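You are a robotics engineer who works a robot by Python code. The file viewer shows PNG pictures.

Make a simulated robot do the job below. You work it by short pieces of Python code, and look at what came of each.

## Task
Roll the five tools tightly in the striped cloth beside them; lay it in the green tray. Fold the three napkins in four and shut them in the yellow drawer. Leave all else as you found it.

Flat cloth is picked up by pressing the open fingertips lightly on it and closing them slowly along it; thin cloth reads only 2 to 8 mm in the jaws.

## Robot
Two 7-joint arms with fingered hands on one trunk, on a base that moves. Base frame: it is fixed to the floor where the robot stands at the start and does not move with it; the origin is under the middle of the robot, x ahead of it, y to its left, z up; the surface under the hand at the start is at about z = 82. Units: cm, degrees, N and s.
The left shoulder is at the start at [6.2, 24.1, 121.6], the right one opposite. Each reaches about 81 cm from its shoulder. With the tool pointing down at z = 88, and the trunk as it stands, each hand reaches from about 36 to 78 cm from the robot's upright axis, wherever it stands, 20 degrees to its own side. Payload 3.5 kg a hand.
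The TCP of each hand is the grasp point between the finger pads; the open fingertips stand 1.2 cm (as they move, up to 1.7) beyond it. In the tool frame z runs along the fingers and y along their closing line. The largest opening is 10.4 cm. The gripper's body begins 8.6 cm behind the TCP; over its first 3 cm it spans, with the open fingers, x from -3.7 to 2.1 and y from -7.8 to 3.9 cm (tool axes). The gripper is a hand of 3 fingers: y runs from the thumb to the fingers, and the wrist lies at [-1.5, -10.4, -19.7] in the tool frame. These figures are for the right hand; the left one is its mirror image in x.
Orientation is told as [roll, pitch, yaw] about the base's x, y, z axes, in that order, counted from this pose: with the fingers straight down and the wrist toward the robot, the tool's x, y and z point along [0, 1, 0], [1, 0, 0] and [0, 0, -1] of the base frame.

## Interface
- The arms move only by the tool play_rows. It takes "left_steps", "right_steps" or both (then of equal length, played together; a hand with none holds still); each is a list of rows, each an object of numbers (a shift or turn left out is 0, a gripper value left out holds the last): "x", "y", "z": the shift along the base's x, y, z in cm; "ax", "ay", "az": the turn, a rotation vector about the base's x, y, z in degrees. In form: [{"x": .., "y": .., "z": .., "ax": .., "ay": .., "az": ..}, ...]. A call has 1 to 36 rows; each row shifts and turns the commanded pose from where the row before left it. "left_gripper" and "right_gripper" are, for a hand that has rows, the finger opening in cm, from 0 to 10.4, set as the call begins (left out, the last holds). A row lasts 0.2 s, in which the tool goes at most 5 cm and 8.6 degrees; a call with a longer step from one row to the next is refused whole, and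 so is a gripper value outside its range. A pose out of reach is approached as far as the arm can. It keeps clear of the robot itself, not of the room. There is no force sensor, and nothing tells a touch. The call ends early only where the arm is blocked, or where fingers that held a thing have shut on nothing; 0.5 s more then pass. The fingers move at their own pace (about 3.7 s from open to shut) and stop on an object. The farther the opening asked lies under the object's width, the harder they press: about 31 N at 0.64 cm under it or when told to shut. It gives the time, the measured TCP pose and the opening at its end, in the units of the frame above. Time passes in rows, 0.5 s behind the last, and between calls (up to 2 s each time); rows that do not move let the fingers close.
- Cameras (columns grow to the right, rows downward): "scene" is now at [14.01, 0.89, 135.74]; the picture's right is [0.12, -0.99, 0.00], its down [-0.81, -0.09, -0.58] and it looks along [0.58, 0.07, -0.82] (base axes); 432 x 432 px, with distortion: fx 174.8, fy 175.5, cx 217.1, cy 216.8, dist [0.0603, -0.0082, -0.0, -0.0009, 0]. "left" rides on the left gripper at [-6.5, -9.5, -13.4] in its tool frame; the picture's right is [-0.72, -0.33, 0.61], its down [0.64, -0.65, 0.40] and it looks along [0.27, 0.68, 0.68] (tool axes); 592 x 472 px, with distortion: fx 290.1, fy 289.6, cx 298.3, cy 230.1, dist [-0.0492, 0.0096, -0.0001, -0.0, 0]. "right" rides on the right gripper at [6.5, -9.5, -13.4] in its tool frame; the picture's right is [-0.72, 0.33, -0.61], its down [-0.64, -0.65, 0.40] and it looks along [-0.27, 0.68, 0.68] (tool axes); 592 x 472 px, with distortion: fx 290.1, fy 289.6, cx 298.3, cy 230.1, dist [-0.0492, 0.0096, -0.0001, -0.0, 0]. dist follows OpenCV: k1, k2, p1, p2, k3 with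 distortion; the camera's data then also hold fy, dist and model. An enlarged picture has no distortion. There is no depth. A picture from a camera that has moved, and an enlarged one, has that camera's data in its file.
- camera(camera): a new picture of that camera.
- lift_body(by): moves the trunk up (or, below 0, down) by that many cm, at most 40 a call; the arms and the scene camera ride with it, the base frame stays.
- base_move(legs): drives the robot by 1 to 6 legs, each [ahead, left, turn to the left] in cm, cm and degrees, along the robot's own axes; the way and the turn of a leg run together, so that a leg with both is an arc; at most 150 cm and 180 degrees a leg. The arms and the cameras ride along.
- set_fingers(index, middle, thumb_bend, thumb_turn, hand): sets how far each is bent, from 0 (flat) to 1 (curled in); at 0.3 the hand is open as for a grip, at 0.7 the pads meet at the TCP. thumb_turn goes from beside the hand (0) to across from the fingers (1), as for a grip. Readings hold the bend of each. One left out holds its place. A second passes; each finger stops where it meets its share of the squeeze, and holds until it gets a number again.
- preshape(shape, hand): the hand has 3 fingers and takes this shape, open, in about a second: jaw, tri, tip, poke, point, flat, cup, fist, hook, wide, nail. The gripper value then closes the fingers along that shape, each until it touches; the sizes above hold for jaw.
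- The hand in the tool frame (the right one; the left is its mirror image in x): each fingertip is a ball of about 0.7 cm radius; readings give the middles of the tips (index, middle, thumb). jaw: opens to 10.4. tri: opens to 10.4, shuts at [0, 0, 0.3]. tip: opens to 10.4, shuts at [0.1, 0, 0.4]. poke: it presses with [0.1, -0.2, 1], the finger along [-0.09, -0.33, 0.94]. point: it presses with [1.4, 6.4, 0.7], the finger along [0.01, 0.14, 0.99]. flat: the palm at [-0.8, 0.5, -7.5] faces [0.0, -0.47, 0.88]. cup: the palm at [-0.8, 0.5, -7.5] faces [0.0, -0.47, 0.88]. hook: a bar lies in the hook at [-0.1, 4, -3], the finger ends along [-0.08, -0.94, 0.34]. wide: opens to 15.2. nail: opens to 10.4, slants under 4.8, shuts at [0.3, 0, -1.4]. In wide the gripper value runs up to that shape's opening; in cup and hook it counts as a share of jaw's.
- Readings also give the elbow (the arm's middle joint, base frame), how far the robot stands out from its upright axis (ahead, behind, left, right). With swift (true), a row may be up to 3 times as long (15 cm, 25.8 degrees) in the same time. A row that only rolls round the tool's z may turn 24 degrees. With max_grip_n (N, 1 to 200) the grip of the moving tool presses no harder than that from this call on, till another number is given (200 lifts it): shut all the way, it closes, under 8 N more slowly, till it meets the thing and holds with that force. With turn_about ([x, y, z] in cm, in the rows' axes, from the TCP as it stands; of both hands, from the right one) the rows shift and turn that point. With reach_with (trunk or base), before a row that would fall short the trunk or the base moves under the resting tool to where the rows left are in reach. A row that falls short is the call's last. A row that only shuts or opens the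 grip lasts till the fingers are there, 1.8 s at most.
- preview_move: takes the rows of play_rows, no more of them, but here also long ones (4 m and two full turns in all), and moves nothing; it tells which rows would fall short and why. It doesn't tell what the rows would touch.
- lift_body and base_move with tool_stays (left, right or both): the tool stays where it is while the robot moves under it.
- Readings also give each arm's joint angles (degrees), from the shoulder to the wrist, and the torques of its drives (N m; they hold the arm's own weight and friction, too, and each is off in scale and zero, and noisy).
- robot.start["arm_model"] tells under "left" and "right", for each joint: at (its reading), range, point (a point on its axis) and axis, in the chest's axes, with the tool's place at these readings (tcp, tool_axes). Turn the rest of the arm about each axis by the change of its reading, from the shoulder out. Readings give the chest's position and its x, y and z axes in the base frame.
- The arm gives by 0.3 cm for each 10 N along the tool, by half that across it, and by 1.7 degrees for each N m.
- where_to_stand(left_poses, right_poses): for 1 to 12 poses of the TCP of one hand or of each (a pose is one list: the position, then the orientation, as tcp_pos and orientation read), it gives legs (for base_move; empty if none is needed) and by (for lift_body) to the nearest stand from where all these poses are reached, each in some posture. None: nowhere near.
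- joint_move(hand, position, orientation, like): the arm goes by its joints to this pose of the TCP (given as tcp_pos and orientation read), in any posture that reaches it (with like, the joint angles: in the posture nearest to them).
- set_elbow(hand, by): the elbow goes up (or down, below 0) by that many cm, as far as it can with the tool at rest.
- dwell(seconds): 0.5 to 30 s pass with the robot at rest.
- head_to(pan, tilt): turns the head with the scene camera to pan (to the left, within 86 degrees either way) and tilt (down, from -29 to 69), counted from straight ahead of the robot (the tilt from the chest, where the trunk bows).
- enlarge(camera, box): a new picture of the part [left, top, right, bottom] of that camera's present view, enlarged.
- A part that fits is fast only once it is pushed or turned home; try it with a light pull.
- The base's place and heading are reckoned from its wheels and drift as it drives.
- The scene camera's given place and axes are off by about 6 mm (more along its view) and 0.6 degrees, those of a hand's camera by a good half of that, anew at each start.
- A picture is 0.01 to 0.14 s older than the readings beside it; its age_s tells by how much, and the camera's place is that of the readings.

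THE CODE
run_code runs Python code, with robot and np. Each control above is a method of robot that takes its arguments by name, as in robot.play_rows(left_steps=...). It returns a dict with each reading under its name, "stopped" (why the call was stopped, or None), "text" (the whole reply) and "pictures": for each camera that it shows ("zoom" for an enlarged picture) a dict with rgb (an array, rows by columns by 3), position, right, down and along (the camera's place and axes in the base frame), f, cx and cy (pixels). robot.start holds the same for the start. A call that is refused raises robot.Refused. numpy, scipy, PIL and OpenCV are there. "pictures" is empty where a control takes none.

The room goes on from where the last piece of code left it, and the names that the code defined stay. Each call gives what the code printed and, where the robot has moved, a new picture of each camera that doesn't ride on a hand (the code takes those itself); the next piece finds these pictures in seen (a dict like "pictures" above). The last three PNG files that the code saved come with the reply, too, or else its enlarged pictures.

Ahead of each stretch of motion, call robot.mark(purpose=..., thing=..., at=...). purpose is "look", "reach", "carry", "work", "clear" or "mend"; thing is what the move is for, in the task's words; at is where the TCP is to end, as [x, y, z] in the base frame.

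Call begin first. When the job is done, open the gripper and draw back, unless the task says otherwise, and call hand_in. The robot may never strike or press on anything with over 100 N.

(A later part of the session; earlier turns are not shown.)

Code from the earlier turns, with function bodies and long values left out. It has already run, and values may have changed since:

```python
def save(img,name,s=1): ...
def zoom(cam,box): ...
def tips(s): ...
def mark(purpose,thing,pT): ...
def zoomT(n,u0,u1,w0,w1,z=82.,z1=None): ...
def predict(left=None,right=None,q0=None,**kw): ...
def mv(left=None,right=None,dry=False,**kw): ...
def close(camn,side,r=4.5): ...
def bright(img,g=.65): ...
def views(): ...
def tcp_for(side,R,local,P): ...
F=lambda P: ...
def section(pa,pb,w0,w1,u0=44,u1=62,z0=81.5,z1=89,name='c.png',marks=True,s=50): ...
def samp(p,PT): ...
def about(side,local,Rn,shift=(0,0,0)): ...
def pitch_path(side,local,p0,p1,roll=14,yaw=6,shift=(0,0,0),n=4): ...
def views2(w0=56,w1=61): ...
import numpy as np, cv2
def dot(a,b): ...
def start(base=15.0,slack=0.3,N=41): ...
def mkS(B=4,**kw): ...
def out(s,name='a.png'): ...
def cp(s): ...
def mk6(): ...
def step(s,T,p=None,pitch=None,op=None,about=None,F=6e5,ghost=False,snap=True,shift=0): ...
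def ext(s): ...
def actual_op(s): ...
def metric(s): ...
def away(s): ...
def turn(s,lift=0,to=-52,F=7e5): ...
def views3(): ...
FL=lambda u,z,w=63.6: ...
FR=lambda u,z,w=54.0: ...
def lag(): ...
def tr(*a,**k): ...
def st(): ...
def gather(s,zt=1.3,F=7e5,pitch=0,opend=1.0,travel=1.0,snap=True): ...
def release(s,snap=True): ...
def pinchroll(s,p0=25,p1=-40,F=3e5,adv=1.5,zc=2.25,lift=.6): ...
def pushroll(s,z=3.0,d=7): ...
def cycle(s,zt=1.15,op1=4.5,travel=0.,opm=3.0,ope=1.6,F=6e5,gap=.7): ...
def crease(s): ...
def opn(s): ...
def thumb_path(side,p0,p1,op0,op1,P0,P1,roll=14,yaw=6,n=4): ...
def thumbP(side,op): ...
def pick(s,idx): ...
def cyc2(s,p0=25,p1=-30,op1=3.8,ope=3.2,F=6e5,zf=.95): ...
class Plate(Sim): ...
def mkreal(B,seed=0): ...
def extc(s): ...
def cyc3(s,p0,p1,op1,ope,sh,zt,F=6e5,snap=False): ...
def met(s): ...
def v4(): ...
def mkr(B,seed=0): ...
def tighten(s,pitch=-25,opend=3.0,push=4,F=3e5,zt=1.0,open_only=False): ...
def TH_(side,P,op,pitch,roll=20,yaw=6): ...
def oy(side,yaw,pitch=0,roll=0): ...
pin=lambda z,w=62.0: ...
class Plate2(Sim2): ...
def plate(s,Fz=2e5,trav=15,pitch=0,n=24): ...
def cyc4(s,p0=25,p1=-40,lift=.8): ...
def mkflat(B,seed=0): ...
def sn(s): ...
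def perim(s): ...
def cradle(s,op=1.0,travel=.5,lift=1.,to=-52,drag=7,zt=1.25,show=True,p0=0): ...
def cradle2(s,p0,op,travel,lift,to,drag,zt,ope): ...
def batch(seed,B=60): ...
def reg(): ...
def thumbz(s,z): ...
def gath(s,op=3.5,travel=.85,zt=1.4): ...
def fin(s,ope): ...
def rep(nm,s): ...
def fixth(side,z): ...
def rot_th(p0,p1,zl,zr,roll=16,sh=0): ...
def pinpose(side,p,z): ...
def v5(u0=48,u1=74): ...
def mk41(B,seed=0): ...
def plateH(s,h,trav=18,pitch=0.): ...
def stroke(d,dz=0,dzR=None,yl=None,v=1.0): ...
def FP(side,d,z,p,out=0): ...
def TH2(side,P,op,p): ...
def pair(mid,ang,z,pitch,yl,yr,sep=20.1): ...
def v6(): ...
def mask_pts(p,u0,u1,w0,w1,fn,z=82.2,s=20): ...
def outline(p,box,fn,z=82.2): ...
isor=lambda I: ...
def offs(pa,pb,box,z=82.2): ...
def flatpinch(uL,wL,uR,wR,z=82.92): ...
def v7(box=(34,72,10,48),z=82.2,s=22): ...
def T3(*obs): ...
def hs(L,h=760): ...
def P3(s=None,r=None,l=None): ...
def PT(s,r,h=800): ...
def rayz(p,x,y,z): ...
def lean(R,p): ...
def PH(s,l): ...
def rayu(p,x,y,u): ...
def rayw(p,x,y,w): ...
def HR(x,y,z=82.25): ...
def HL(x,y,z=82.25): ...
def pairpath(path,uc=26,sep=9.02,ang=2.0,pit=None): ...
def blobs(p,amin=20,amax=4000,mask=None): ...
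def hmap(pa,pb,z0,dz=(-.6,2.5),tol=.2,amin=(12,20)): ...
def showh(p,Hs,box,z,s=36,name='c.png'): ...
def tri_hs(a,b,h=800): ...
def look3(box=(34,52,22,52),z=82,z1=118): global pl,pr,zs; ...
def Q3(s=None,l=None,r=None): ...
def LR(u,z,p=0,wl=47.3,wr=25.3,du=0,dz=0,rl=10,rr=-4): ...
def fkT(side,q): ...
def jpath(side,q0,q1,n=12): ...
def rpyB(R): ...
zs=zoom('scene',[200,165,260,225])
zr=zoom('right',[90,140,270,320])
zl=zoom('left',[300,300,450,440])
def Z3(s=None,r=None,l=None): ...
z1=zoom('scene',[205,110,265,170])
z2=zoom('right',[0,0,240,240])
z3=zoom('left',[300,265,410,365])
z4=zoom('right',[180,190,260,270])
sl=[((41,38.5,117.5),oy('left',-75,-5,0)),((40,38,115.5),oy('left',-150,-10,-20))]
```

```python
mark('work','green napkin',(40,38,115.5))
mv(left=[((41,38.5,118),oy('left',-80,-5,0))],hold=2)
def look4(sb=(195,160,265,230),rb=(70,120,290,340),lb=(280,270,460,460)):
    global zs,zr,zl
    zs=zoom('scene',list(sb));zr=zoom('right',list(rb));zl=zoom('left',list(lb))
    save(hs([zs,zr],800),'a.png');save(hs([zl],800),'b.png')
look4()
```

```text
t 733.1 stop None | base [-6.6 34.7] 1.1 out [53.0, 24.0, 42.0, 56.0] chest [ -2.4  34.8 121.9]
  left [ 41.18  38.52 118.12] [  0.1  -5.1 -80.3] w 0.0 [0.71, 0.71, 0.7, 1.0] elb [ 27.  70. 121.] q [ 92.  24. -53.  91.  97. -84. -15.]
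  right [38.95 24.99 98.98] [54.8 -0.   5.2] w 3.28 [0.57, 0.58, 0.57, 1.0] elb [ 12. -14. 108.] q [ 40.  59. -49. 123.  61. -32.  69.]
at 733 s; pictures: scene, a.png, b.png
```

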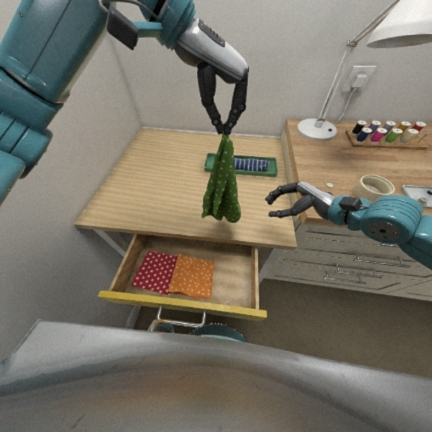

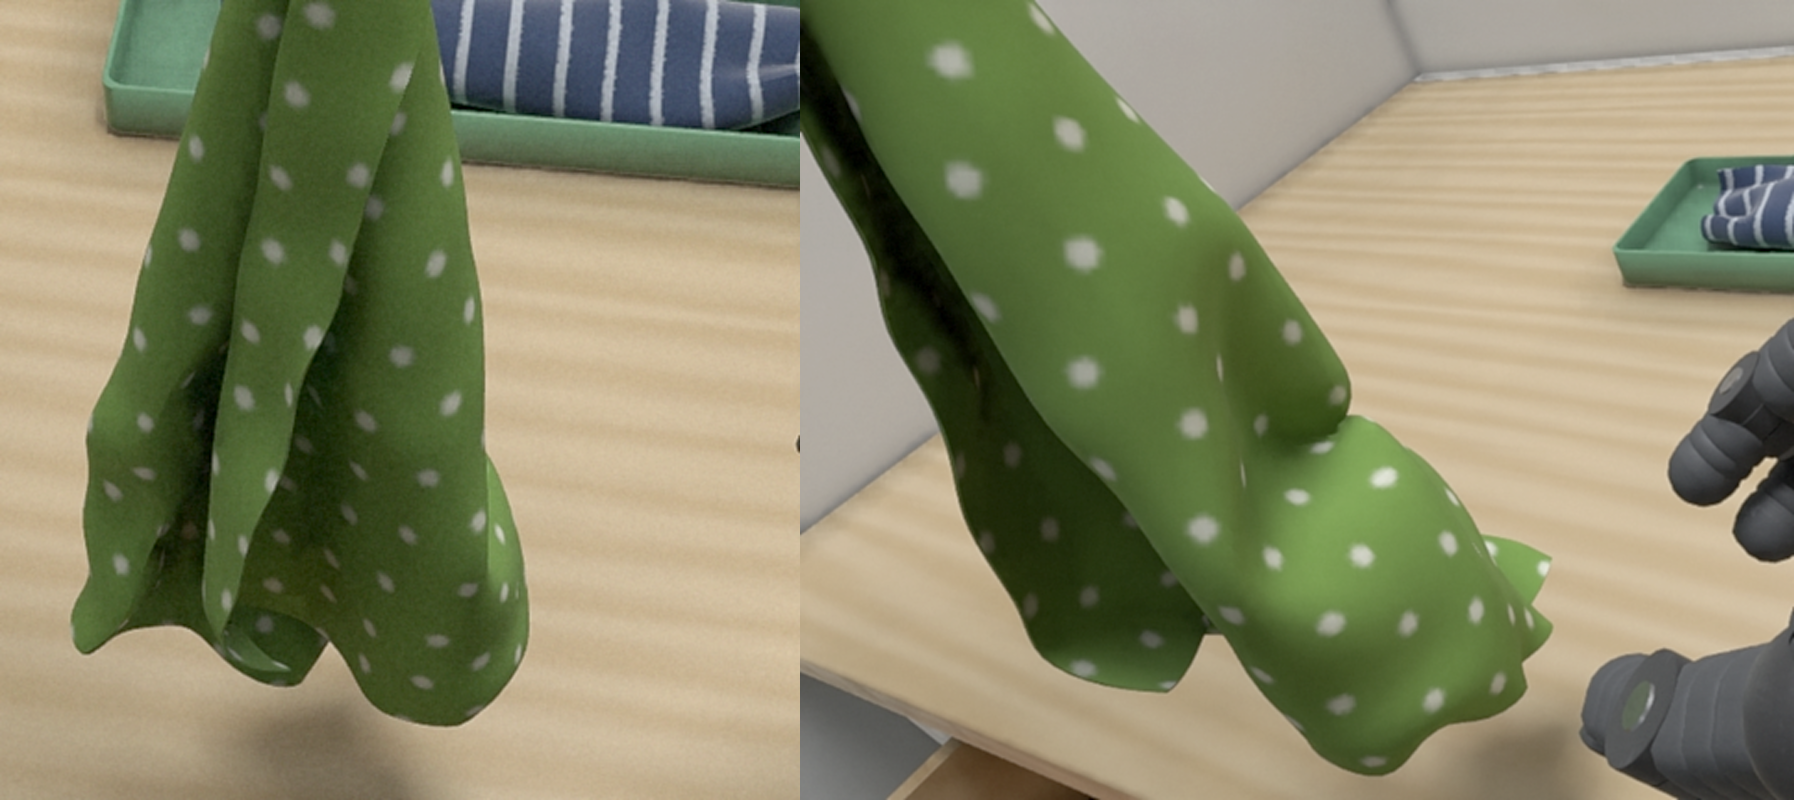

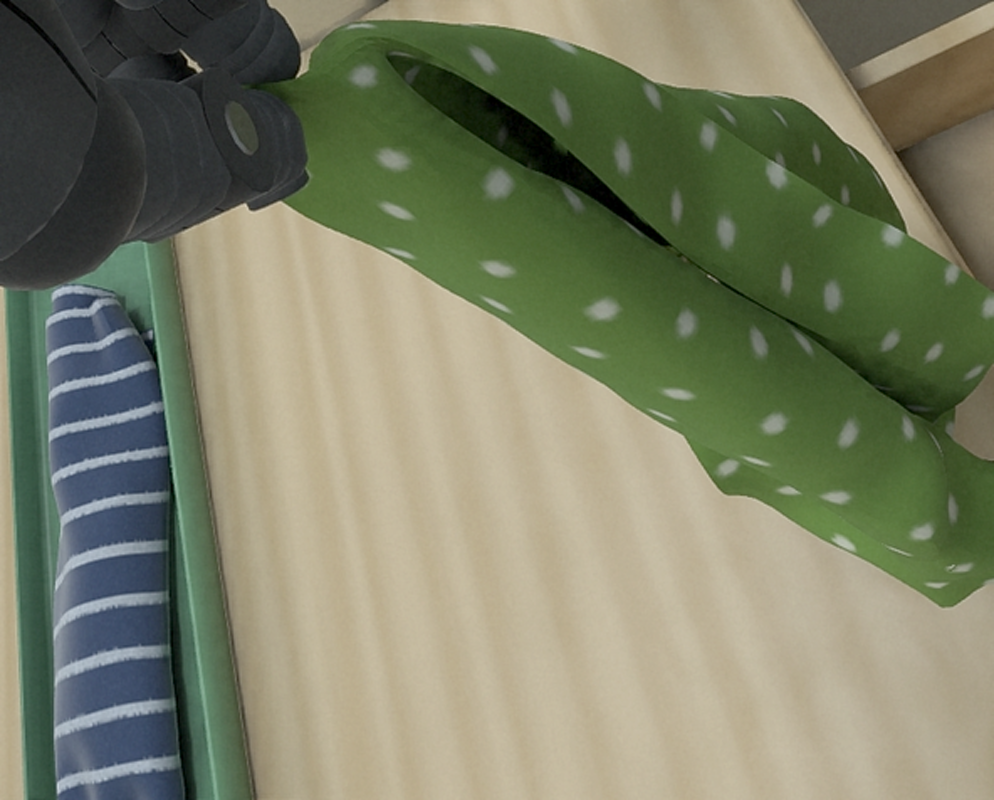

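```python
G=np.array([41.2,38.5,117.8])
z5=zoom('scene',[203,198,233,228]);z6=zoom('right',[90,240,200,330]);save(hs([z5,z6],800),'a.png')
for nm,s,r in [('G4?',(297,684),(1170,690)),('bend',(226,598),(1030,605)),('d',(243,545),(986,541)),('d2',(271,481),(958,462)),('dot',(264,624),(1151,638)),('dot2',(280,668),(1083,668)),('up',(325,640),(1205,635)),('Rl bottom',(440,722),(1370,772)),('Rd',(422,682),(1260,675)),('Rd2',(428,478),(1100,468)),('Rd3',(451,403),(1083,372))]:
    p,res=Z3(s,r);print(nm,p,res,np.linalg.norm(p-G).round(1))
```

```text
G4? [35.4 38.6 95.2] [0.38 0.38] 23.3
bend [35.2 40.3 98.4] [0.18 0.18] 20.4
d [ 35.4  39.9 100.4] [0.23 0.23] 18.4
d2 [ 35.8  39.3 102.2] [0.28 0.28] 16.5
dot [36.3 39.5 96.1] [0.19 0.19] 22.3
dot2 [34.6 38.9 97.1] [0.4 0.4] 21.7
up [36.5 38.1 95.9] [0.5 0.5] 22.4
Rl bottom [36.5 34.9 92.2] [0.13 0.13] 26.3
Rd [35.9 35.6 95.8] [0.68 0.68] 22.8
Rd2 [ 36.5  35.9 102. ] [0.26 0.26] 16.7
Rd3 [ 37.2  35.6 103.8] [0.28 0.28] 14.8
at 734 s; pictures: a.png
```

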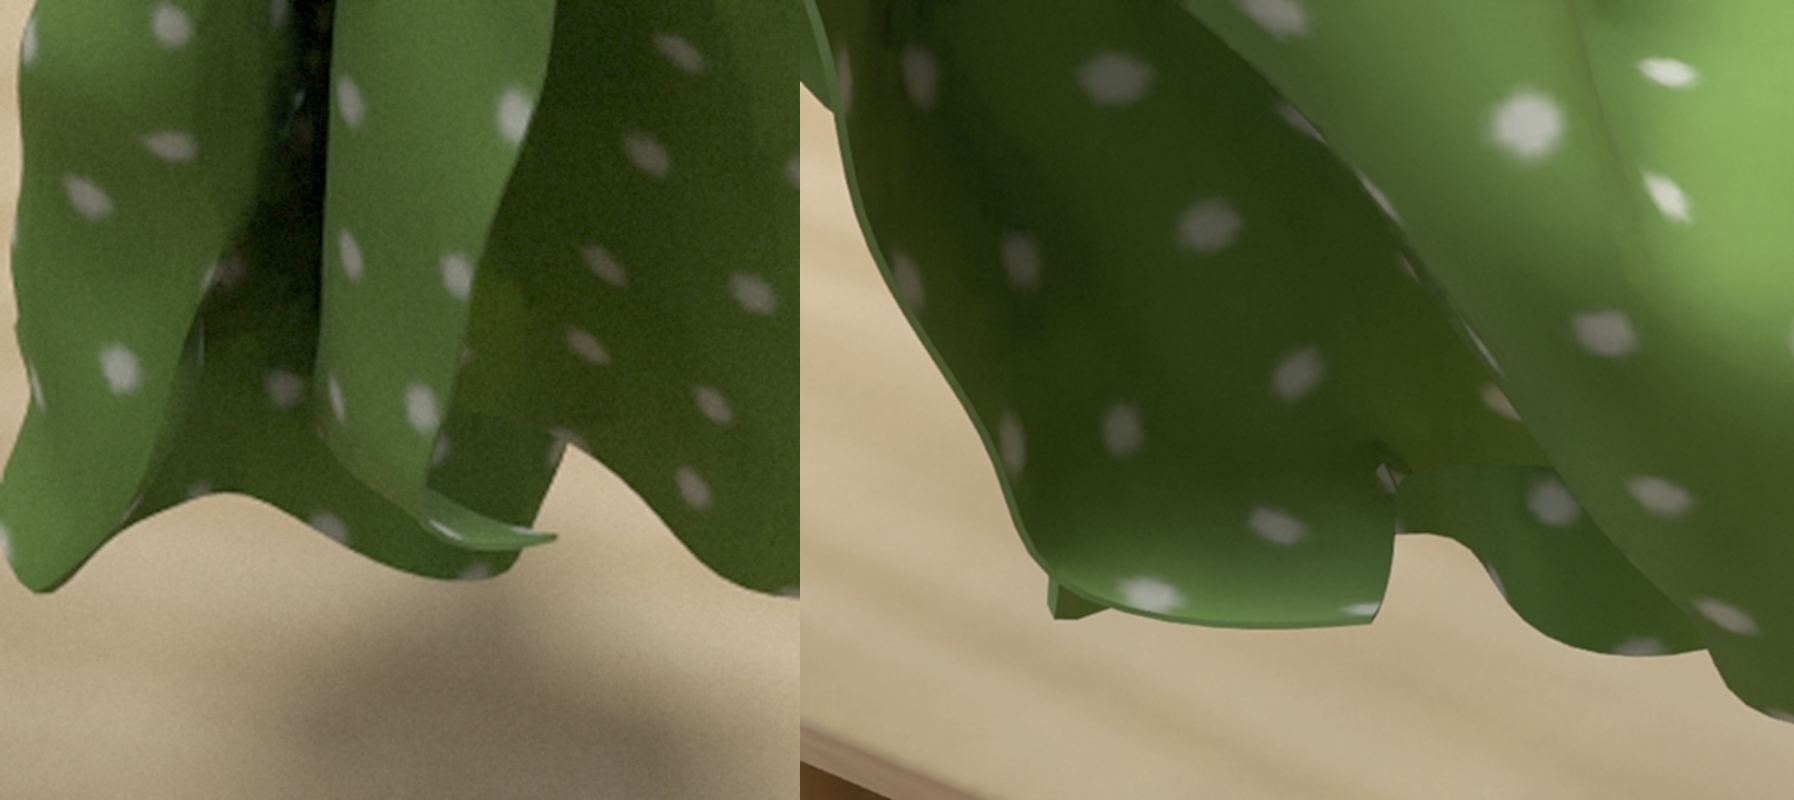

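```python
zs,zr=z5,z6
for nm,s,r in [('G4',(555,538),(1372,622)),('h1',(440,528),(1150,593)),('h2',(421,407),(1012,440)),('h3',(457,273),(907,282)),('c2a',(337,398),(1122,428)),('c2b',(349,252),(1020,260)),('lobe',(474,572),(1638,648)),('Rdot',(693,488),(1725,617))]:
    p,res=Z3(s,r);print(nm,p,res,np.linalg.norm(p-G).round(1))
for x,y in [(1395,500),(1275,525),(1297,375),(1210,225)]: print([rayw(zr,(x-800)*476/800,y*476/800,w) for w in (39.5,40.5,41.2)])
for x,y in [(35,590),(120,368),(88,197),(170,145),(225,493),(283,386)]: print('left lobe',[rayz(zs,x*432/800,y*432/800,z) for z in (95,98,101)])
```

```text
G4 [35.9 37.8 95.2] [0.17 0.17] 23.2
h1 [35.1 39.  96.4] [0.19 0.19] 22.3
h2 [35.2 39.2 98.4] [0.22 0.22] 20.3
h3 [ 35.4  38.9 100.3] [0.21 0.21] 18.4
c2a [36.1 40.2 97.1] [0.21 0.21] 21.4
c2b [36.5 40.1 99.1] [0.21 0.21] 19.3
lobe [38.  38.9 91.3] [0.16 0.16] 26.7
Rdot [38.1 36.4 93.1] [0.01 0.01] 25.0
[array([37.5, 39.5, 94.8]), array([37.8, 40.5, 94.1]), array([38. , 41.2, 93.5])]
[array([36.5, 39.5, 95.7]), array([36.8, 40.5, 95. ]), array([37. , 41.2, 94.4])]
[array([37.5, 39.5, 96.7]), array([37.9, 40.5, 96. ]), array([38.1, 41.2, 95.6])]
[array([37.8, 39.5, 98.6]), array([38.2, 40.5, 98. ]), array([38.4, 41.2, 97.5])]
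left lobe [array([34.4, 43.2, 95. ]), array([32.5, 42.6, 98. ]), array([ 30.5,  42.1, 101. ])]
left lobe [array([37.5, 42.8, 95. ]), array([35.3, 42.3, 98. ]), array([ 33. ,  41.8, 101. ])]
left lobe [array([39.8, 43.5, 95. ]), array([37.4, 43. , 98. ]), array([ 35. ,  42.4, 101. ])]
left lobe [array([40.7, 42.7, 95. ]), array([38.2, 42.2, 98. ]), array([ 35.8,  41.7, 101. ])]
left lobe [array([36. , 41.4, 95. ]), array([33.9, 41. , 98. ]), array([ 31.8,  40.6, 101. ])]
left lobe [array([37.5, 41. , 95. ]), array([35.3, 40.6, 98. ]), array([ 33. ,  40.2, 101. ])]
at 734 s; pictures: none, as the robot has not moved
```

```python
for yaw,roll in [(-60,65),(-50,65),(-45,65),(-60,55)]:
    R=oy('right',yaw,0,roll);T=np.array([36.2,40.1,97.0]);pre=T-4.5*R[:,2]
    print(yaw,roll,pre.round(1));r=mv(right=[((32,31,99.5),oy('right',yaw/2,0,60)),(pre,R),(T,R)],dry=True)
```

```text
-60 65 [32.7 38.1 98.9]
right q [  8.  -9. -60. 112. -66. -83. 128.] elb end [ 2. 18. 92.] max w 17.9 min z 91.4 err 1.6
13 rows: right hand would fall short: row 5, 6, 7, 10, 11 (row 5: joint 4 at its end (1 is at the shoulder); short by 0.7 cm and 3.0 degrees; the last pose is in reach with the trunk moved by 5.0 cm; with reach_with the robot looks for a place from which the rows are in reach)
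right fingertips at the last pose, as now bent (base frame): [[53.1, 9.9, 97.4], [52.4, 10.0, 95.8], [53.1, 14.6, 96.9]]
-50 65 [33.1 37.5 98.9]
right q [  8.  -3. -58. 119. -56. -76. 123.] elb end [ 2. 15. 92.] max w 14.7 min z 91.4 err 1.3
12 rows: right hand would fall short: row 5, 6, 10 (row 5: joint 4 at its end (1 is at the shoulder); short by 0.7 cm and 3.0 degrees; the last pose is in reach with the trunk moved by 5.0 cm; with reach_with the robot looks for a place from which the rows are in reach)
right fingertips at the last pose, as now bent (base frame): [[53.5, 10.0, 97.4], [52.7, 10.0, 95.8], [52.7, 14.7, 96.9]]
-45 65 [33.3 37.2 98.9]
right q [  9.   0. -56. 121. -50. -73. 120.] elb end [ 3. 13. 92.] max w 13.0 min z 91.4 err 1.1
11 rows: right hand would fall short: row 5, 8, 9 (row 5: joint 4 at its end (1 is at the shoulder); short by 1.0 cm and 3.0 degrees; the last pose is in reach with the trunk moved by 5.0 cm; with reach_with the robot looks for a place from which the rows are in reach)
right fingertips at the last pose, as now bent (base frame): [[53.6, 10.1, 97.3], [52.9, 10.0, 95.8], [52.5, 14.7, 96.8]]
-60 55 [33.  38.3 99.6]
right q [ 14. -11. -60. 113. -59. -95. 119.] elb end [ 5. 19. 93.] max w 19.3 min z 91.6 err 1.7
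13 rows: right hand would fall short: row 5, 6, 7, 11 (row 5: joint 4 at its end (1 is at the shoulder); short by 0.7 cm and 3.0 degrees; another posture of the arm reaches the last pose; with reach_with the robot looks for a place from which the rows are in reach)
right fingertips at the last pose, as now bent (base frame): [[53.1, 9.9, 97.2], [52.2, 10.0, 95.9], [53.1, 14.6, 96.8]]
at 734 s; pictures: scene
```

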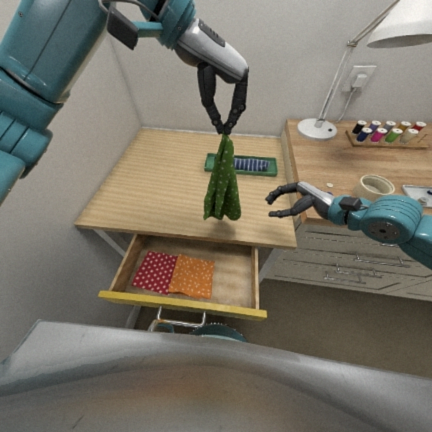

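```python
R=oy('right',-25,0,65);T=np.array([42,38.5,96]);pre=T-6*R[:,2];print(pre)
sl=[((47,40,117),oy('left',-45,-5,0))];sr=[(pre,R)]
r=mv(sl,sr,dry=True)
mark('reach','green napkin corner',T)
mv(sl,sr,v=2.2,rg=2.2,hold=4)
zs=zoomT('scene',38,47,32,44,z=91,z1=102);zr=zoom('right',[170,190,370,370]);save(hs([zs,zr],800),'a.png');print(tips('right'))
```

```text
[39.70186667 33.57163717 98.53570957]
left q [ 95.  27. -60.  94.  76. -79.  19.] elb end [ 27.  71. 122.] max w 70.9 min z 121.0 err 0.0
right q [ 16.  23. -41. 131.  -7. -58. 106.] elb end [ 7.  1. 94.] max w 0.8 min z 93.9 err 0.0
8 rows: every row is in reach
left fingertips at the last pose, as now bent (base frame): [[61.1, 5.6, 116.7], [62.6, 6.1, 116.7], [61.5, 6.9, 116.7]]
right fingertips at the last pose, as now bent (base frame): [[53.5, 3.2, 98.9], [52.9, 2.9, 97.3], [50.8, 7.1, 98.4]]
t 736.4 stop None | base [-6.6 34.7] 1.1 out [58.0, 24.0, 43.0, 41.0] chest [ -2.4  34.8 121.9]
  left [ 47.21  40.01 117.09] [  0.  -5. -45.] w 0.0 [0.71, 0.71, 0.7, 1.0] elb [ 27.  71. 122.] q [ 95.  26. -60.  94.  76. -79.  18.]
  right [39.66 33.57 98.52] [ 65.    0.1 -24.8] w 2.29 [0.62, 0.61, 0.61, 1.0] elb [ 7.  1. 94.] q [ 16.  23. -41. 131.  -7. -57. 106.]
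[[41.59068326 33.36370129 98.94106689]
 [41.29060304 32.69695164 97.37313935]
 [38.08250464 34.59420834 98.49493331]]
at 737 s; pictures: scene, a.png
```

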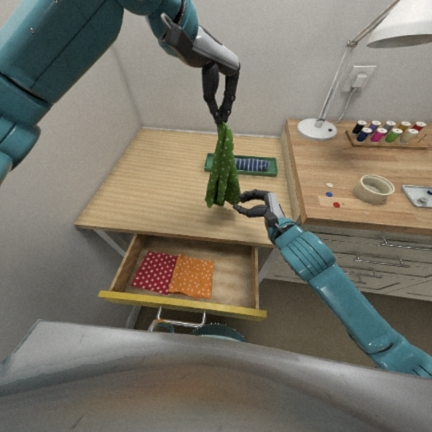

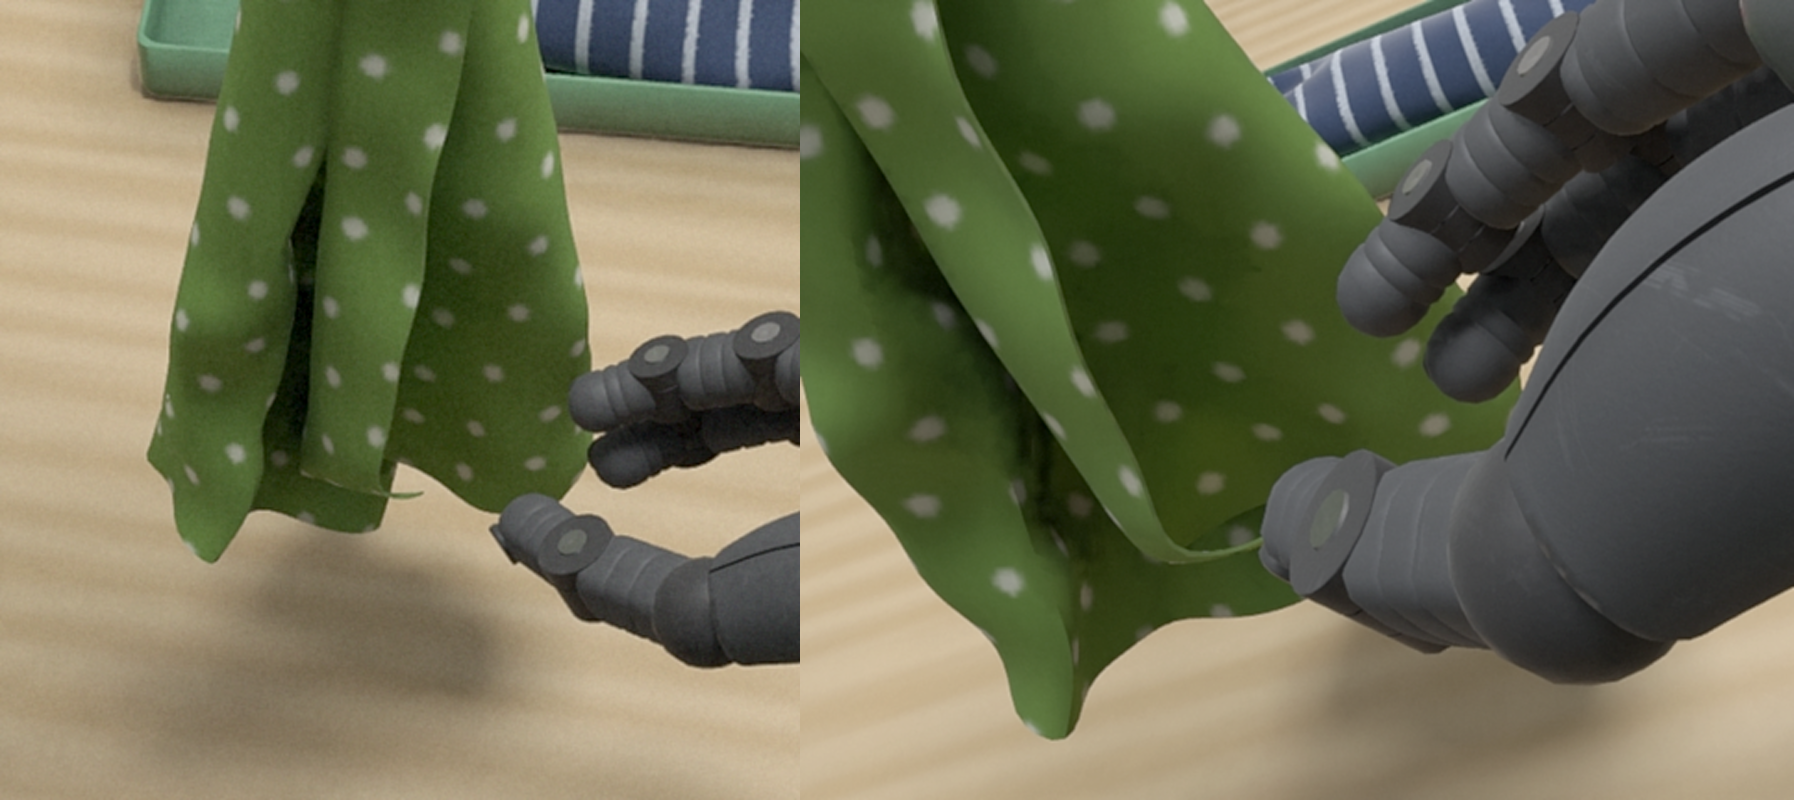

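```python
for nm,s,r in [('h2',(376,436),(1131,481)),('h3',(390,371),(1084,381)),('h4',(411,295),(1043,262)),('c2b',(333,377),(987,334)),('c2a',(327,443),(1055,426)),('bend',(380,490),(1165,560)),('L1',(236,453),(1008,581)),('L2',(209,383),(921,505)),('L3',(256,345),(928,428)),('Ltip',(212,561),(1060,738)),('R1',(412,415),(1168,411)),('R2',(424,373),(1111,332)),('R3',(476,428),(1266,431)),('R4',(493,372),(1227,371)),('R5',(464,471),(1331,413)),('idx',(598,400),(1385,290)),('mid',(618,458),(1470,355))]:
    p,res=Z3(s,r);print(nm,p,res)
```

```text
h2 [41.2 38.6 97.4] [0.26 0.26]
h3 [41.5 38.3 99.4] [0.27 0.27]
h4 [ 42.   38.  101.3] [0.27 0.27]
c2b [ 40.7  39.2 100.7] [0.91 0.91]
c2a [40.7 39.3 98.6] [0.98 0.98]
bend [40.4 38.4 96.4] [0.21 0.21]
L1 [41.7 42.  95.8] [0.28 0.28]
L2 [42.2 42.7 97.6] [0.29 0.29]
L3 [42.1 41.5 99.1] [0.29 0.29]
Ltip [40.6 42.6 92.8] [0.26 0.26]
R1 [41.7 37.7 97.9] [0.41 0.41]
R2 [ 41.1  37.4 100.1] [0.48 0.48]
R3 [41.8 36.4 97.1] [0.09 0.09]
R4 [41.8 36.2 98.8] [0.12 0.12]
R5 [42.9 36.3 95.2] [0.79 0.79]
idx [41.6 33.6 98.9] [0.26 0.26]
mid [41.5 32.9 97.2] [0.3 0.3]
at 737 s; pictures: none, as the robot has not moved
```

```python
S=[(327,443),(333,377),(330,307),(355,228),(412,415),(424,373),(442,317),(476,428),(493,372),(518,312),(464,471),(536,463),(550,413),(578,348),(279,457)]
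Rr_=[(1055,426),(987,334),(942,210),(875,112),(1210,482),(1168,411),(1111,332),(1084,254),(1266,431),(1227,371),(1195,289),(1151,207),(1331,413),(1297,332),(1266,235),(1224,130),(1434,424),(1405,353),(1327,156),(1078,503),(1240,537)]
for s in S:
    o=[(Z3(s,r),r) for r in Rr_];o=[(p,res.max(),r) for (p,res),r in o if res.max()<.45]
    print(s,[(r,p.tolist(),round(e,2)) for p,e,r in o])
print([rayz(zs,422*432/800,494*432/800,z) for z in (94,94.5,95)])
```

```text
(327, 443) [((1078, 503), [41.2, 39.7, 97.2], np.float64(0.39)), ((1240, 537), [46.2, 40.4, 90.8], np.float64(0.02))]
(333, 377) [((1055, 426), [42.2, 39.7, 98.2], np.float64(0.28)), ((1210, 482), [47.0, 40.5, 92.3], np.float64(0.27)), ((1266, 431), [50.1, 40.6, 89.6], np.float64(0.31)), ((1078, 503), [42.4, 40.0, 97.1], np.float64(0.36))]
(330, 307) [((987, 334), [42.6, 39.8, 100.1], np.float64(0.28)), ((1168, 411), [47.9, 40.7, 93.8], np.float64(0.32)), ((1111, 332), [45.9, 40.1, 96.9], np.float64(0.44)), ((1227, 371), [51.1, 40.9, 91.3], np.float64(0.18)), ((1331, 413), [58.7, 42.0, 82.7], np.float64(0.35))]
(355, 228) [((942, 210), [42.9, 39.3, 102.2], np.float64(0.28)), ((1084, 254), [46.7, 39.8, 98.6], np.float64(0.17)), ((1195, 289), [51.3, 40.3, 93.9], np.float64(0.02)), ((1297, 332), [58.3, 41.3, 86.7], np.float64(0.37))]
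(412, 415) [((1055, 426), [39.2, 37.7, 100.5], np.float64(0.26)), ((1210, 482), [42.6, 38.0, 96.1], np.float64(0.16)), ((1168, 411), [41.7, 37.7, 97.9], np.float64(0.41)), ((1266, 431), [44.8, 38.0, 94.3], np.float64(0.29)), ((1078, 503), [39.3, 37.8, 99.6], np.float64(0.24))]
(424, 373) [((1055, 426), [39.8, 37.7, 100.6], np.float64(0.2)), ((987, 334), [38.8, 37.4, 102.4], np.float64(0.35)), ((1168, 411), [42.4, 37.8, 97.9], np.float64(0.08)), ((1266, 431), [45.6, 38.0, 94.3], np.float64(0.26)), ((1227, 371), [44.3, 37.7, 96.4], np.float64(0.29)), ((1331, 413), [48.9, 38.1, 91.0], np.float64(0.06)), ((1434, 424), [56.9, 38.6, 82.2], np.float64(0.19))]
(442, 317) [((987, 334), [39.6, 37.4, 102.5], np.float64(0.24)), ((1111, 332), [42.1, 37.5, 100.1], np.float64(0.15)), ((1084, 254), [41.4, 37.2, 101.4], np.float64(0.38)), ((1227, 371), [45.3, 37.7, 96.4], np.float64(0.41)), ((1195, 289), [44.4, 37.3, 98.3], np.float64(0.29)), ((1297, 332), [48.6, 37.7, 93.7], np.float64(0.04)), ((1405, 353), [56.1, 38.0, 85.9], np.float64(0.04))]
(476, 428) [((1055, 426), [37.4, 36.3, 102.0], np.float64(0.09)), ((1210, 482), [40.0, 36.4, 98.6], np.float64(0.28)), ((1168, 411), [39.4, 36.3, 100.0], np.float64(0.2)), ((1266, 431), [41.8, 36.4, 97.1], np.float64(0.09)), ((1331, 413), [44.1, 36.3, 94.8], np.float64(0.26)), ((1434, 424), [49.5, 36.4, 88.6], np.float64(0.21)), ((1078, 503), [37.5, 36.4, 101.4], np.float64(0.34))]
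(493, 372) [((987, 334), [37.4, 36.1, 103.6], np.float64(0.02)), ((1168, 411), [40.2, 36.3, 100.1], np.float64(0.42)), ((1111, 332), [39.3, 36.1, 101.7], np.float64(0.07)), ((1227, 371), [41.8, 36.2, 98.8], np.float64(0.12)), ((1195, 289), [41.0, 35.9, 100.4], np.float64(0.44)), ((1297, 332), [44.0, 36.0, 96.9], np.float64(0.26)), ((1405, 353), [49.2, 36.1, 91.3], np.float64(0.22))]
(518, 312) [((942, 210), [37.7, 35.8, 105.0], np.float64(0.05)), ((875, 112), [37.0, 35.6, 106.2], np.float64(0.33)), ((1084, 254), [39.7, 35.8, 102.9], np.float64(0.14)), ((1195, 289), [42.0, 35.8, 100.4], np.float64(0.25)), ((1151, 207), [41.0, 35.6, 102.1], np.float64(0.24)), ((1266, 235), [44.0, 35.6, 99.1], np.float64(0.27))]
(464, 471) [((1210, 482), [39.5, 36.5, 98.5], np.float64(0.22)), ((1078, 503), [37.0, 36.5, 101.2], np.float64(0.12)), ((1240, 537), [39.8, 36.6, 97.4], np.float64(0.18))]
(536, 463) [((1055, 426), [35.5, 35.0, 103.4], np.float64(0.14)), ((1210, 482), [37.5, 35.1, 100.8], np.float64(0.15)), ((1168, 411), [37.0, 34.9, 101.9], np.float64(0.24)), ((1266, 431), [38.8, 34.9, 99.7], np.float64(0.15)), ((1331, 413), [40.4, 34.8, 98.0], np.float64(0.29)), ((1434, 424), [44.1, 34.7, 93.6], np.float64(0.25)), ((1078, 503), [35.5, 35.1, 102.9], np.float64(0.21))]
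(550, 413) [((1055, 426), [36.1, 35.0, 103.6], np.float64(0.35)), ((987, 334), [35.6, 34.9, 104.7], np.float64(0.04)), ((1168, 411), [37.7, 35.0, 101.9], np.float64(0.28)), ((1111, 332), [37.0, 34.8, 103.2], np.float64(0.12)), ((1266, 431), [39.5, 34.9, 99.8], np.float64(0.41)), ((1227, 371), [38.9, 34.8, 100.9], np.float64(0.03)), ((1195, 289), [38.3, 34.6, 102.2], np.float64(0.42)), ((1331, 413), [41.3, 34.8, 97.9], np.float64(0.29)), ((1297, 332), [40.5, 34.6, 99.6], np.float64(0.27)), ((1434, 424), [45.2, 34.7, 93.5], np.float64(0.39)), ((1405, 353), [44.1, 34.5, 95.5], np.float64(0.25))]
(578, 348) [((942, 210), [36.0, 34.6, 105.9], np.float64(0.11)), ((875, 112), [35.4, 34.5, 106.9], np.float64(0.2)), ((1084, 254), [37.6, 34.6, 104.2], np.float64(0.19)), ((1195, 289), [39.3, 34.6, 102.2], np.float64(0.29)), ((1151, 207), [38.5, 34.4, 103.5], np.float64(0.12)), ((1266, 235), [40.8, 34.3, 101.2], np.float64(0.13))]
(279, 457) [((1240, 537), [48.3, 41.9, 88.2], np.float64(0.38))]
[array([42.1, 37.6, 94. ]), array([41.7, 37.6, 94.5]), array([41.3, 37.5, 95. ])]
at 737 s; pictures: none, as the robot has not moved
```

```python
R=oy('right',-33,0,65);T=np.array([42.15,39.4,97.0])
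mv(right=[(T-3.2*R[:,2]+[0,0,-.6],R),(T,R)],v=1.2)
zs=zoomT('scene',38,47,33,45,z=91,z1=102);zr=zoom('right',[190,200,370,360]);save(hs([zs,zr],800),'a.png');print(tips('right'))
```

```text
t 740.0 stop None | base [-6.6 34.7] 1.1 out [58.0, 24.0, 43.0, 34.0] chest [ -2.4  34.8 121.9]
  left [ 47.2   40.   117.11] [  0.1  -5.  -45. ] w 0.0 [0.71, 0.71, 0.7, 1.0] elb [ 27.  71. 122.] q [ 95.  26. -60.  94.  76. -79.  18.]
  right [42.13 39.46 97.02] [ 65.    0.1 -33. ] w 2.29 [0.62, 0.61, 0.61, 1.0] elb [ 9.  9. 93.] q [ 19.   8. -48. 118. -25. -62. 113.]
[[44.01877143 38.98824967 97.44106689]
 [43.62666137 38.37111684 95.87313935]
 [40.72196553 40.70654408 96.99493331]]
at 740 s; pictures: scene, a.png
```

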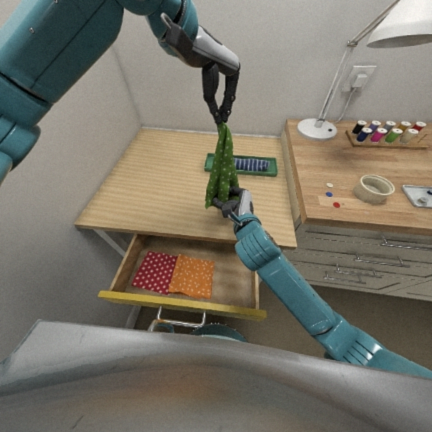

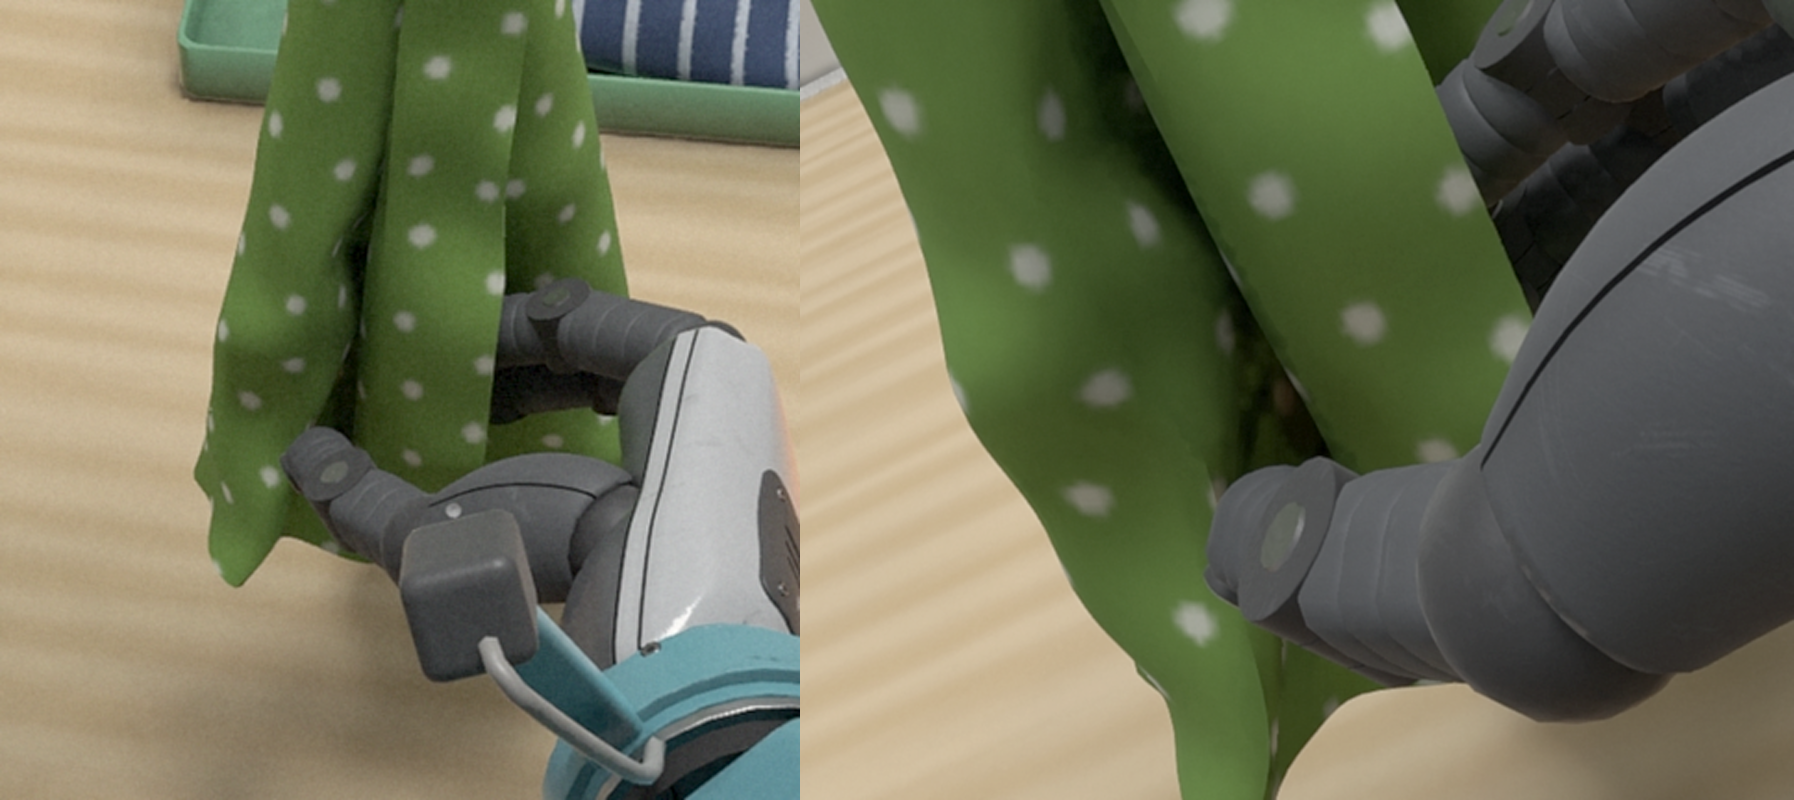

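```python
mv(right=[((41.6,38.8,97.1),R)],v=.3,rg=0,grip=10,hold=5)
zs=zoomT('scene',38,47,33,45,z=91,z1=102);zr=zoom('right',[190,200,370,360]);save(hs([zs,zr],800),'a.png');print(tips('right'))
```

```text
t 743.5 stop None | base [-6.6 34.7] 1.1 out [58.0, 24.0, 43.0, 34.0] chest [ -2.4  34.8 121.9]
  left [ 47.21  40.01 117.11] [  0.1  -5.  -45. ] w 0.0 [0.71, 0.71, 0.7, 1.0] elb [ 27.  71. 122.] q [ 95.  26. -60.  94.  76. -79.  18.]
  right [41.59 38.82 97.08] [ 65.    0.1 -33. ] w 0.0 [0.7, 0.71, 0.7, 1.0] elb [ 8.  8. 93.] q [ 18.   9. -48. 120. -25. -62. 113.]
[[42.17378827 39.19955708 97.46814806]
 [41.51128892 38.75370615 95.86936366]
 [40.90725117 39.65632469 96.90730304]]
at 744 s; pictures: scene, a.png
```

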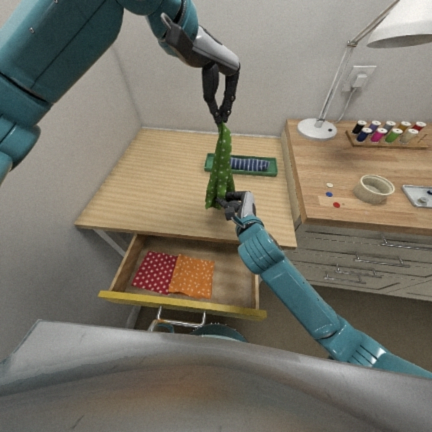

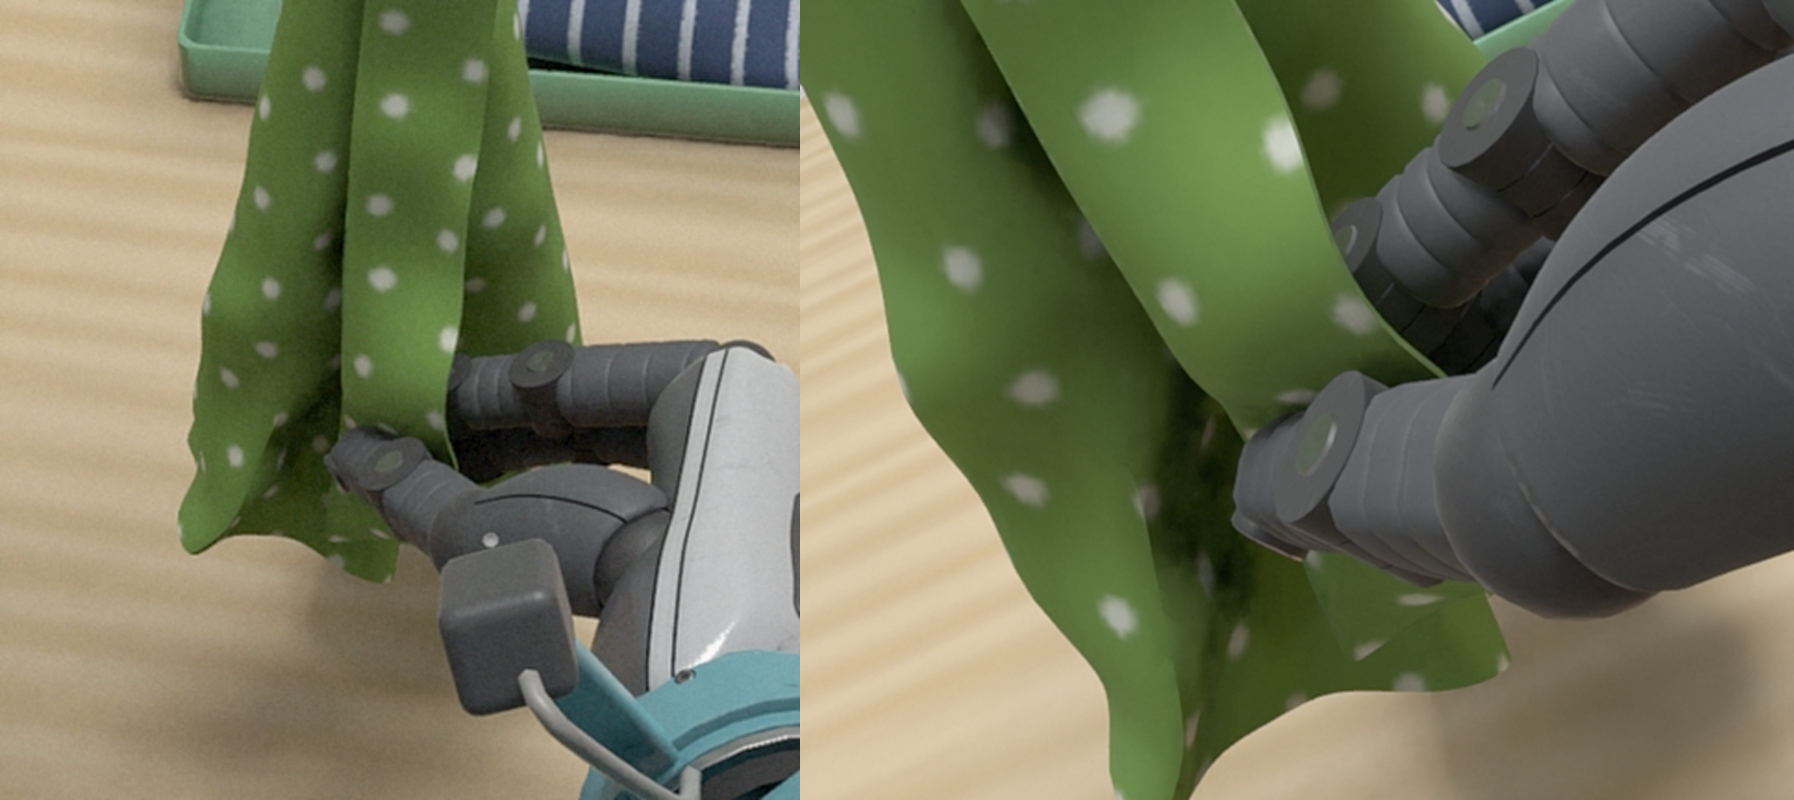

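```python
sl=[((46,42,116.5),oy('left',-30,-3,0)),((43.5,45.5,114),oy('left',-10,0,3)),((41,47,111),oy('left',0,0,3))]
sr=[((40,31.5,100),oy('right',-25,0,55)),((39.5,27.5,105.5),oy('right',-10,0,25)),((41,25.7,111),oy('right',0,0,-4))]
r=mv(sl,sr,dry=True)
mark('work','green napkin',(41,25.7,111))
mv(sl,sr,v=2.4,hold=3)
look3(box=(34,50,20,52),z=84,z1=113)
```

```text
left q [  92.   36.  -67.  120.   61. -100.   75.] elb end [ 25.  75. 121.] max w 75.1 min z 120.8 err 0.0
right q [  87.   25.  -60.  117.   52. -115.   71.] elb end [ 28.   1. 118.] max w 8.1 min z 92.6 err 0.0
14 rows: every row is in reach
left fingertips at the last pose, as now bent (base frame): [[60.5, 14.6, 110.7], [61.3, 16.0, 110.6], [59.8, 15.7, 110.8]]
right fingertips at the last pose, as now bent (base frame): [[49.0, -1.9, 110.5], [47.7, -3.2, 110.7], [47.5, -1.7, 110.6]]
t 749.0 stop None | base [-6.6 34.7] 1.1 out [52.0, 24.0, 47.0, 42.0] chest [ -2.4  34.8 121.9]
  left [ 41.18  47.05 111.06] [-3.  -0.1 -0.3] w 0.0 [0.71, 0.72, 0.7, 1.0] elb [ 25.  75. 121.] q [  92.   36.  -66.  120.   60. -100.   74.]
  right [ 40.99  25.75 111.  ] [-3.8  0.1 -0.1] w 0.0 [0.7, 0.71, 0.7, 1.0] elb [ 28.   0. 119.] q [  89.   26.  -63.  117.   54. -113.   74.]
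at 749 s; pictures: scene, a.png, b.png
```

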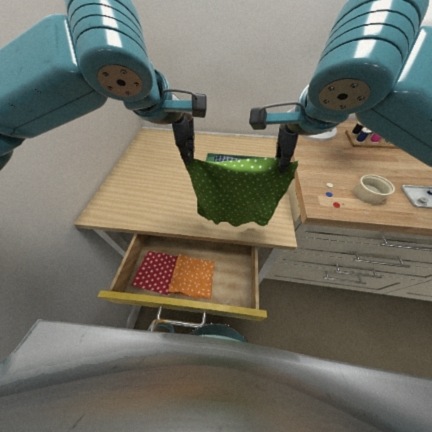

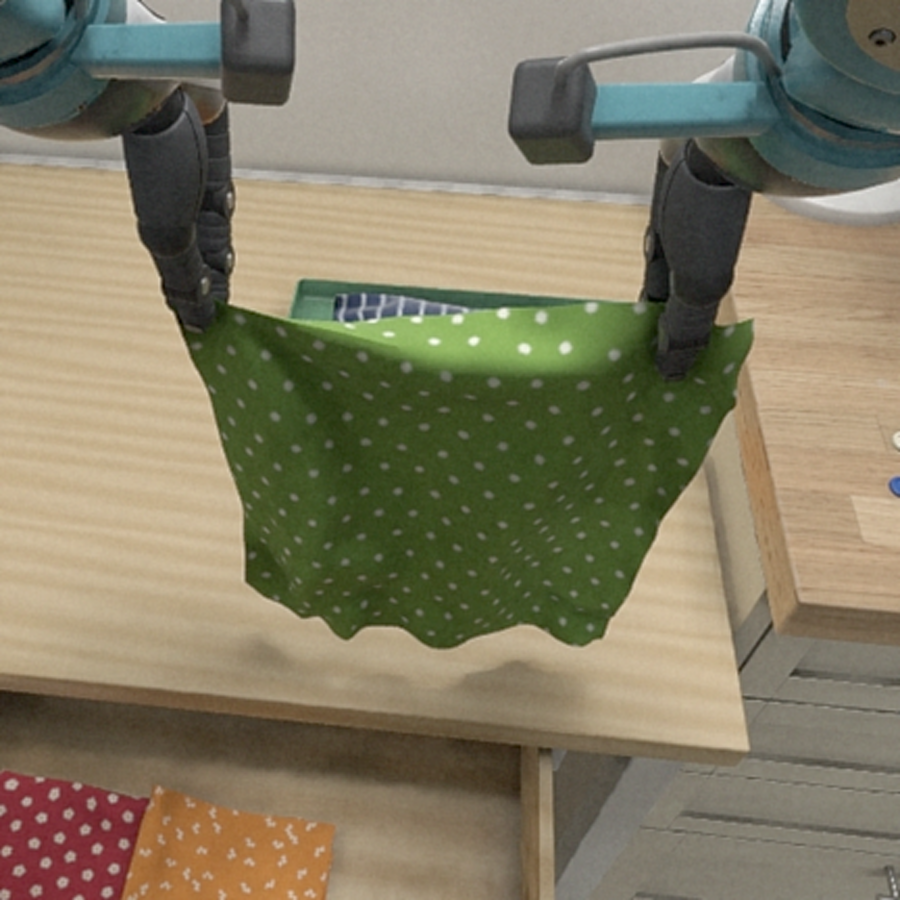

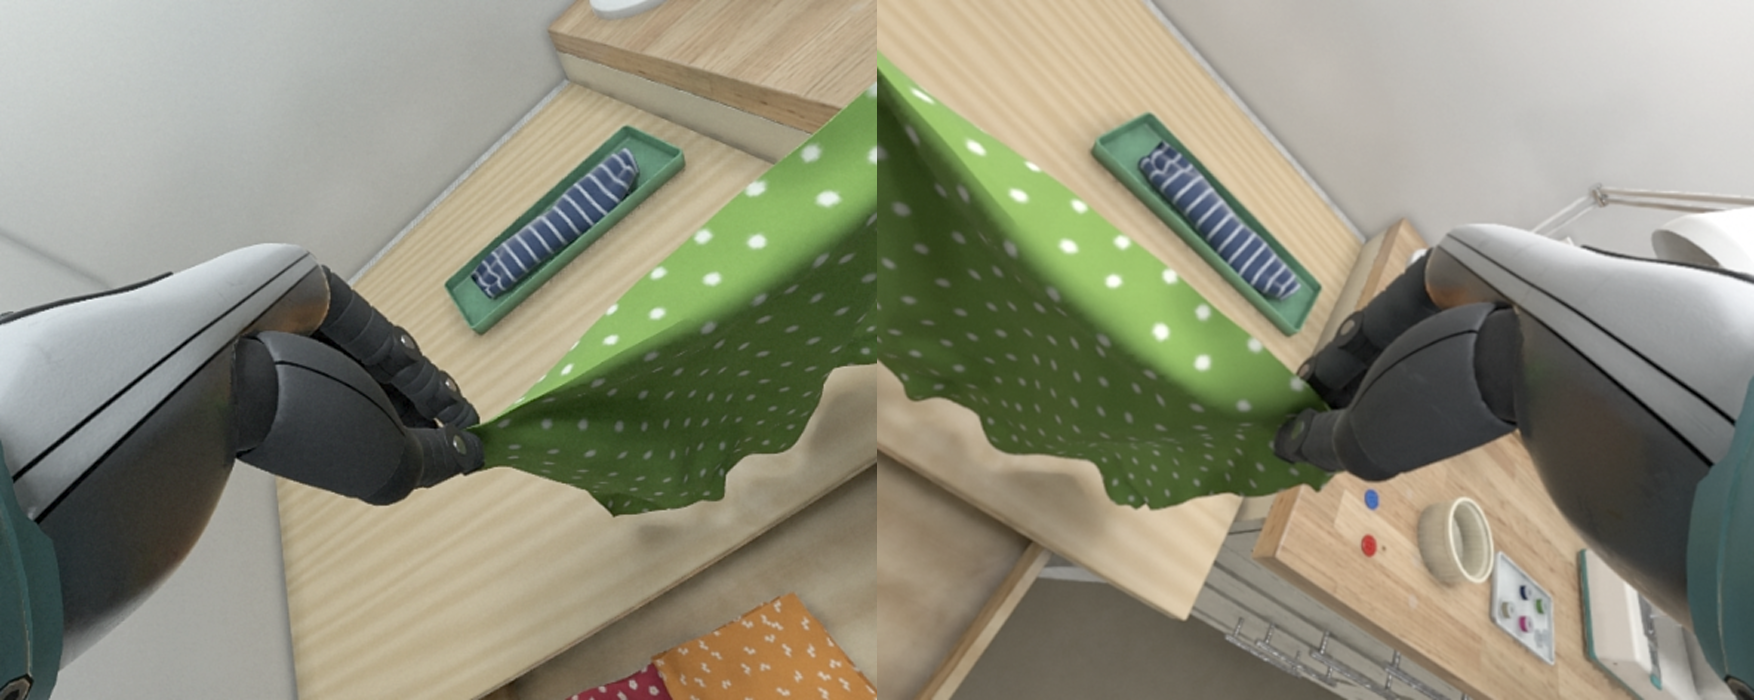

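```python
print('LB',Q3((246,581),(615,516),None));print('frontM',Q3((348,640),(722,498),None));print('RB',Q3((605,638),None,(1140,508)));print('RT',Q3((753,319),None,(1322,489)))
zs=zoom('scene',[190,185,285,245]);zl=zoom('left',[370,230,592,380]);zr=zoom('right',[0,230,230,380])
save(hs([zs],900),'a.png');save(hs([zl,zr],700),'b.png')
```

```text
LB (array([40.7, 47.1, 89.3]), array([0., 0.]))
frontM (array([38.4, 40.1, 87.2]), array([0.04, 0.04]))
RB (array([41.4, 23.2, 86.3]), array([0.06, 0.06]))
RT (array([ 38.2,  24.7, 113.3]), array([0.86, 0.86]))
at 750 s; pictures: a.png, b.png
```

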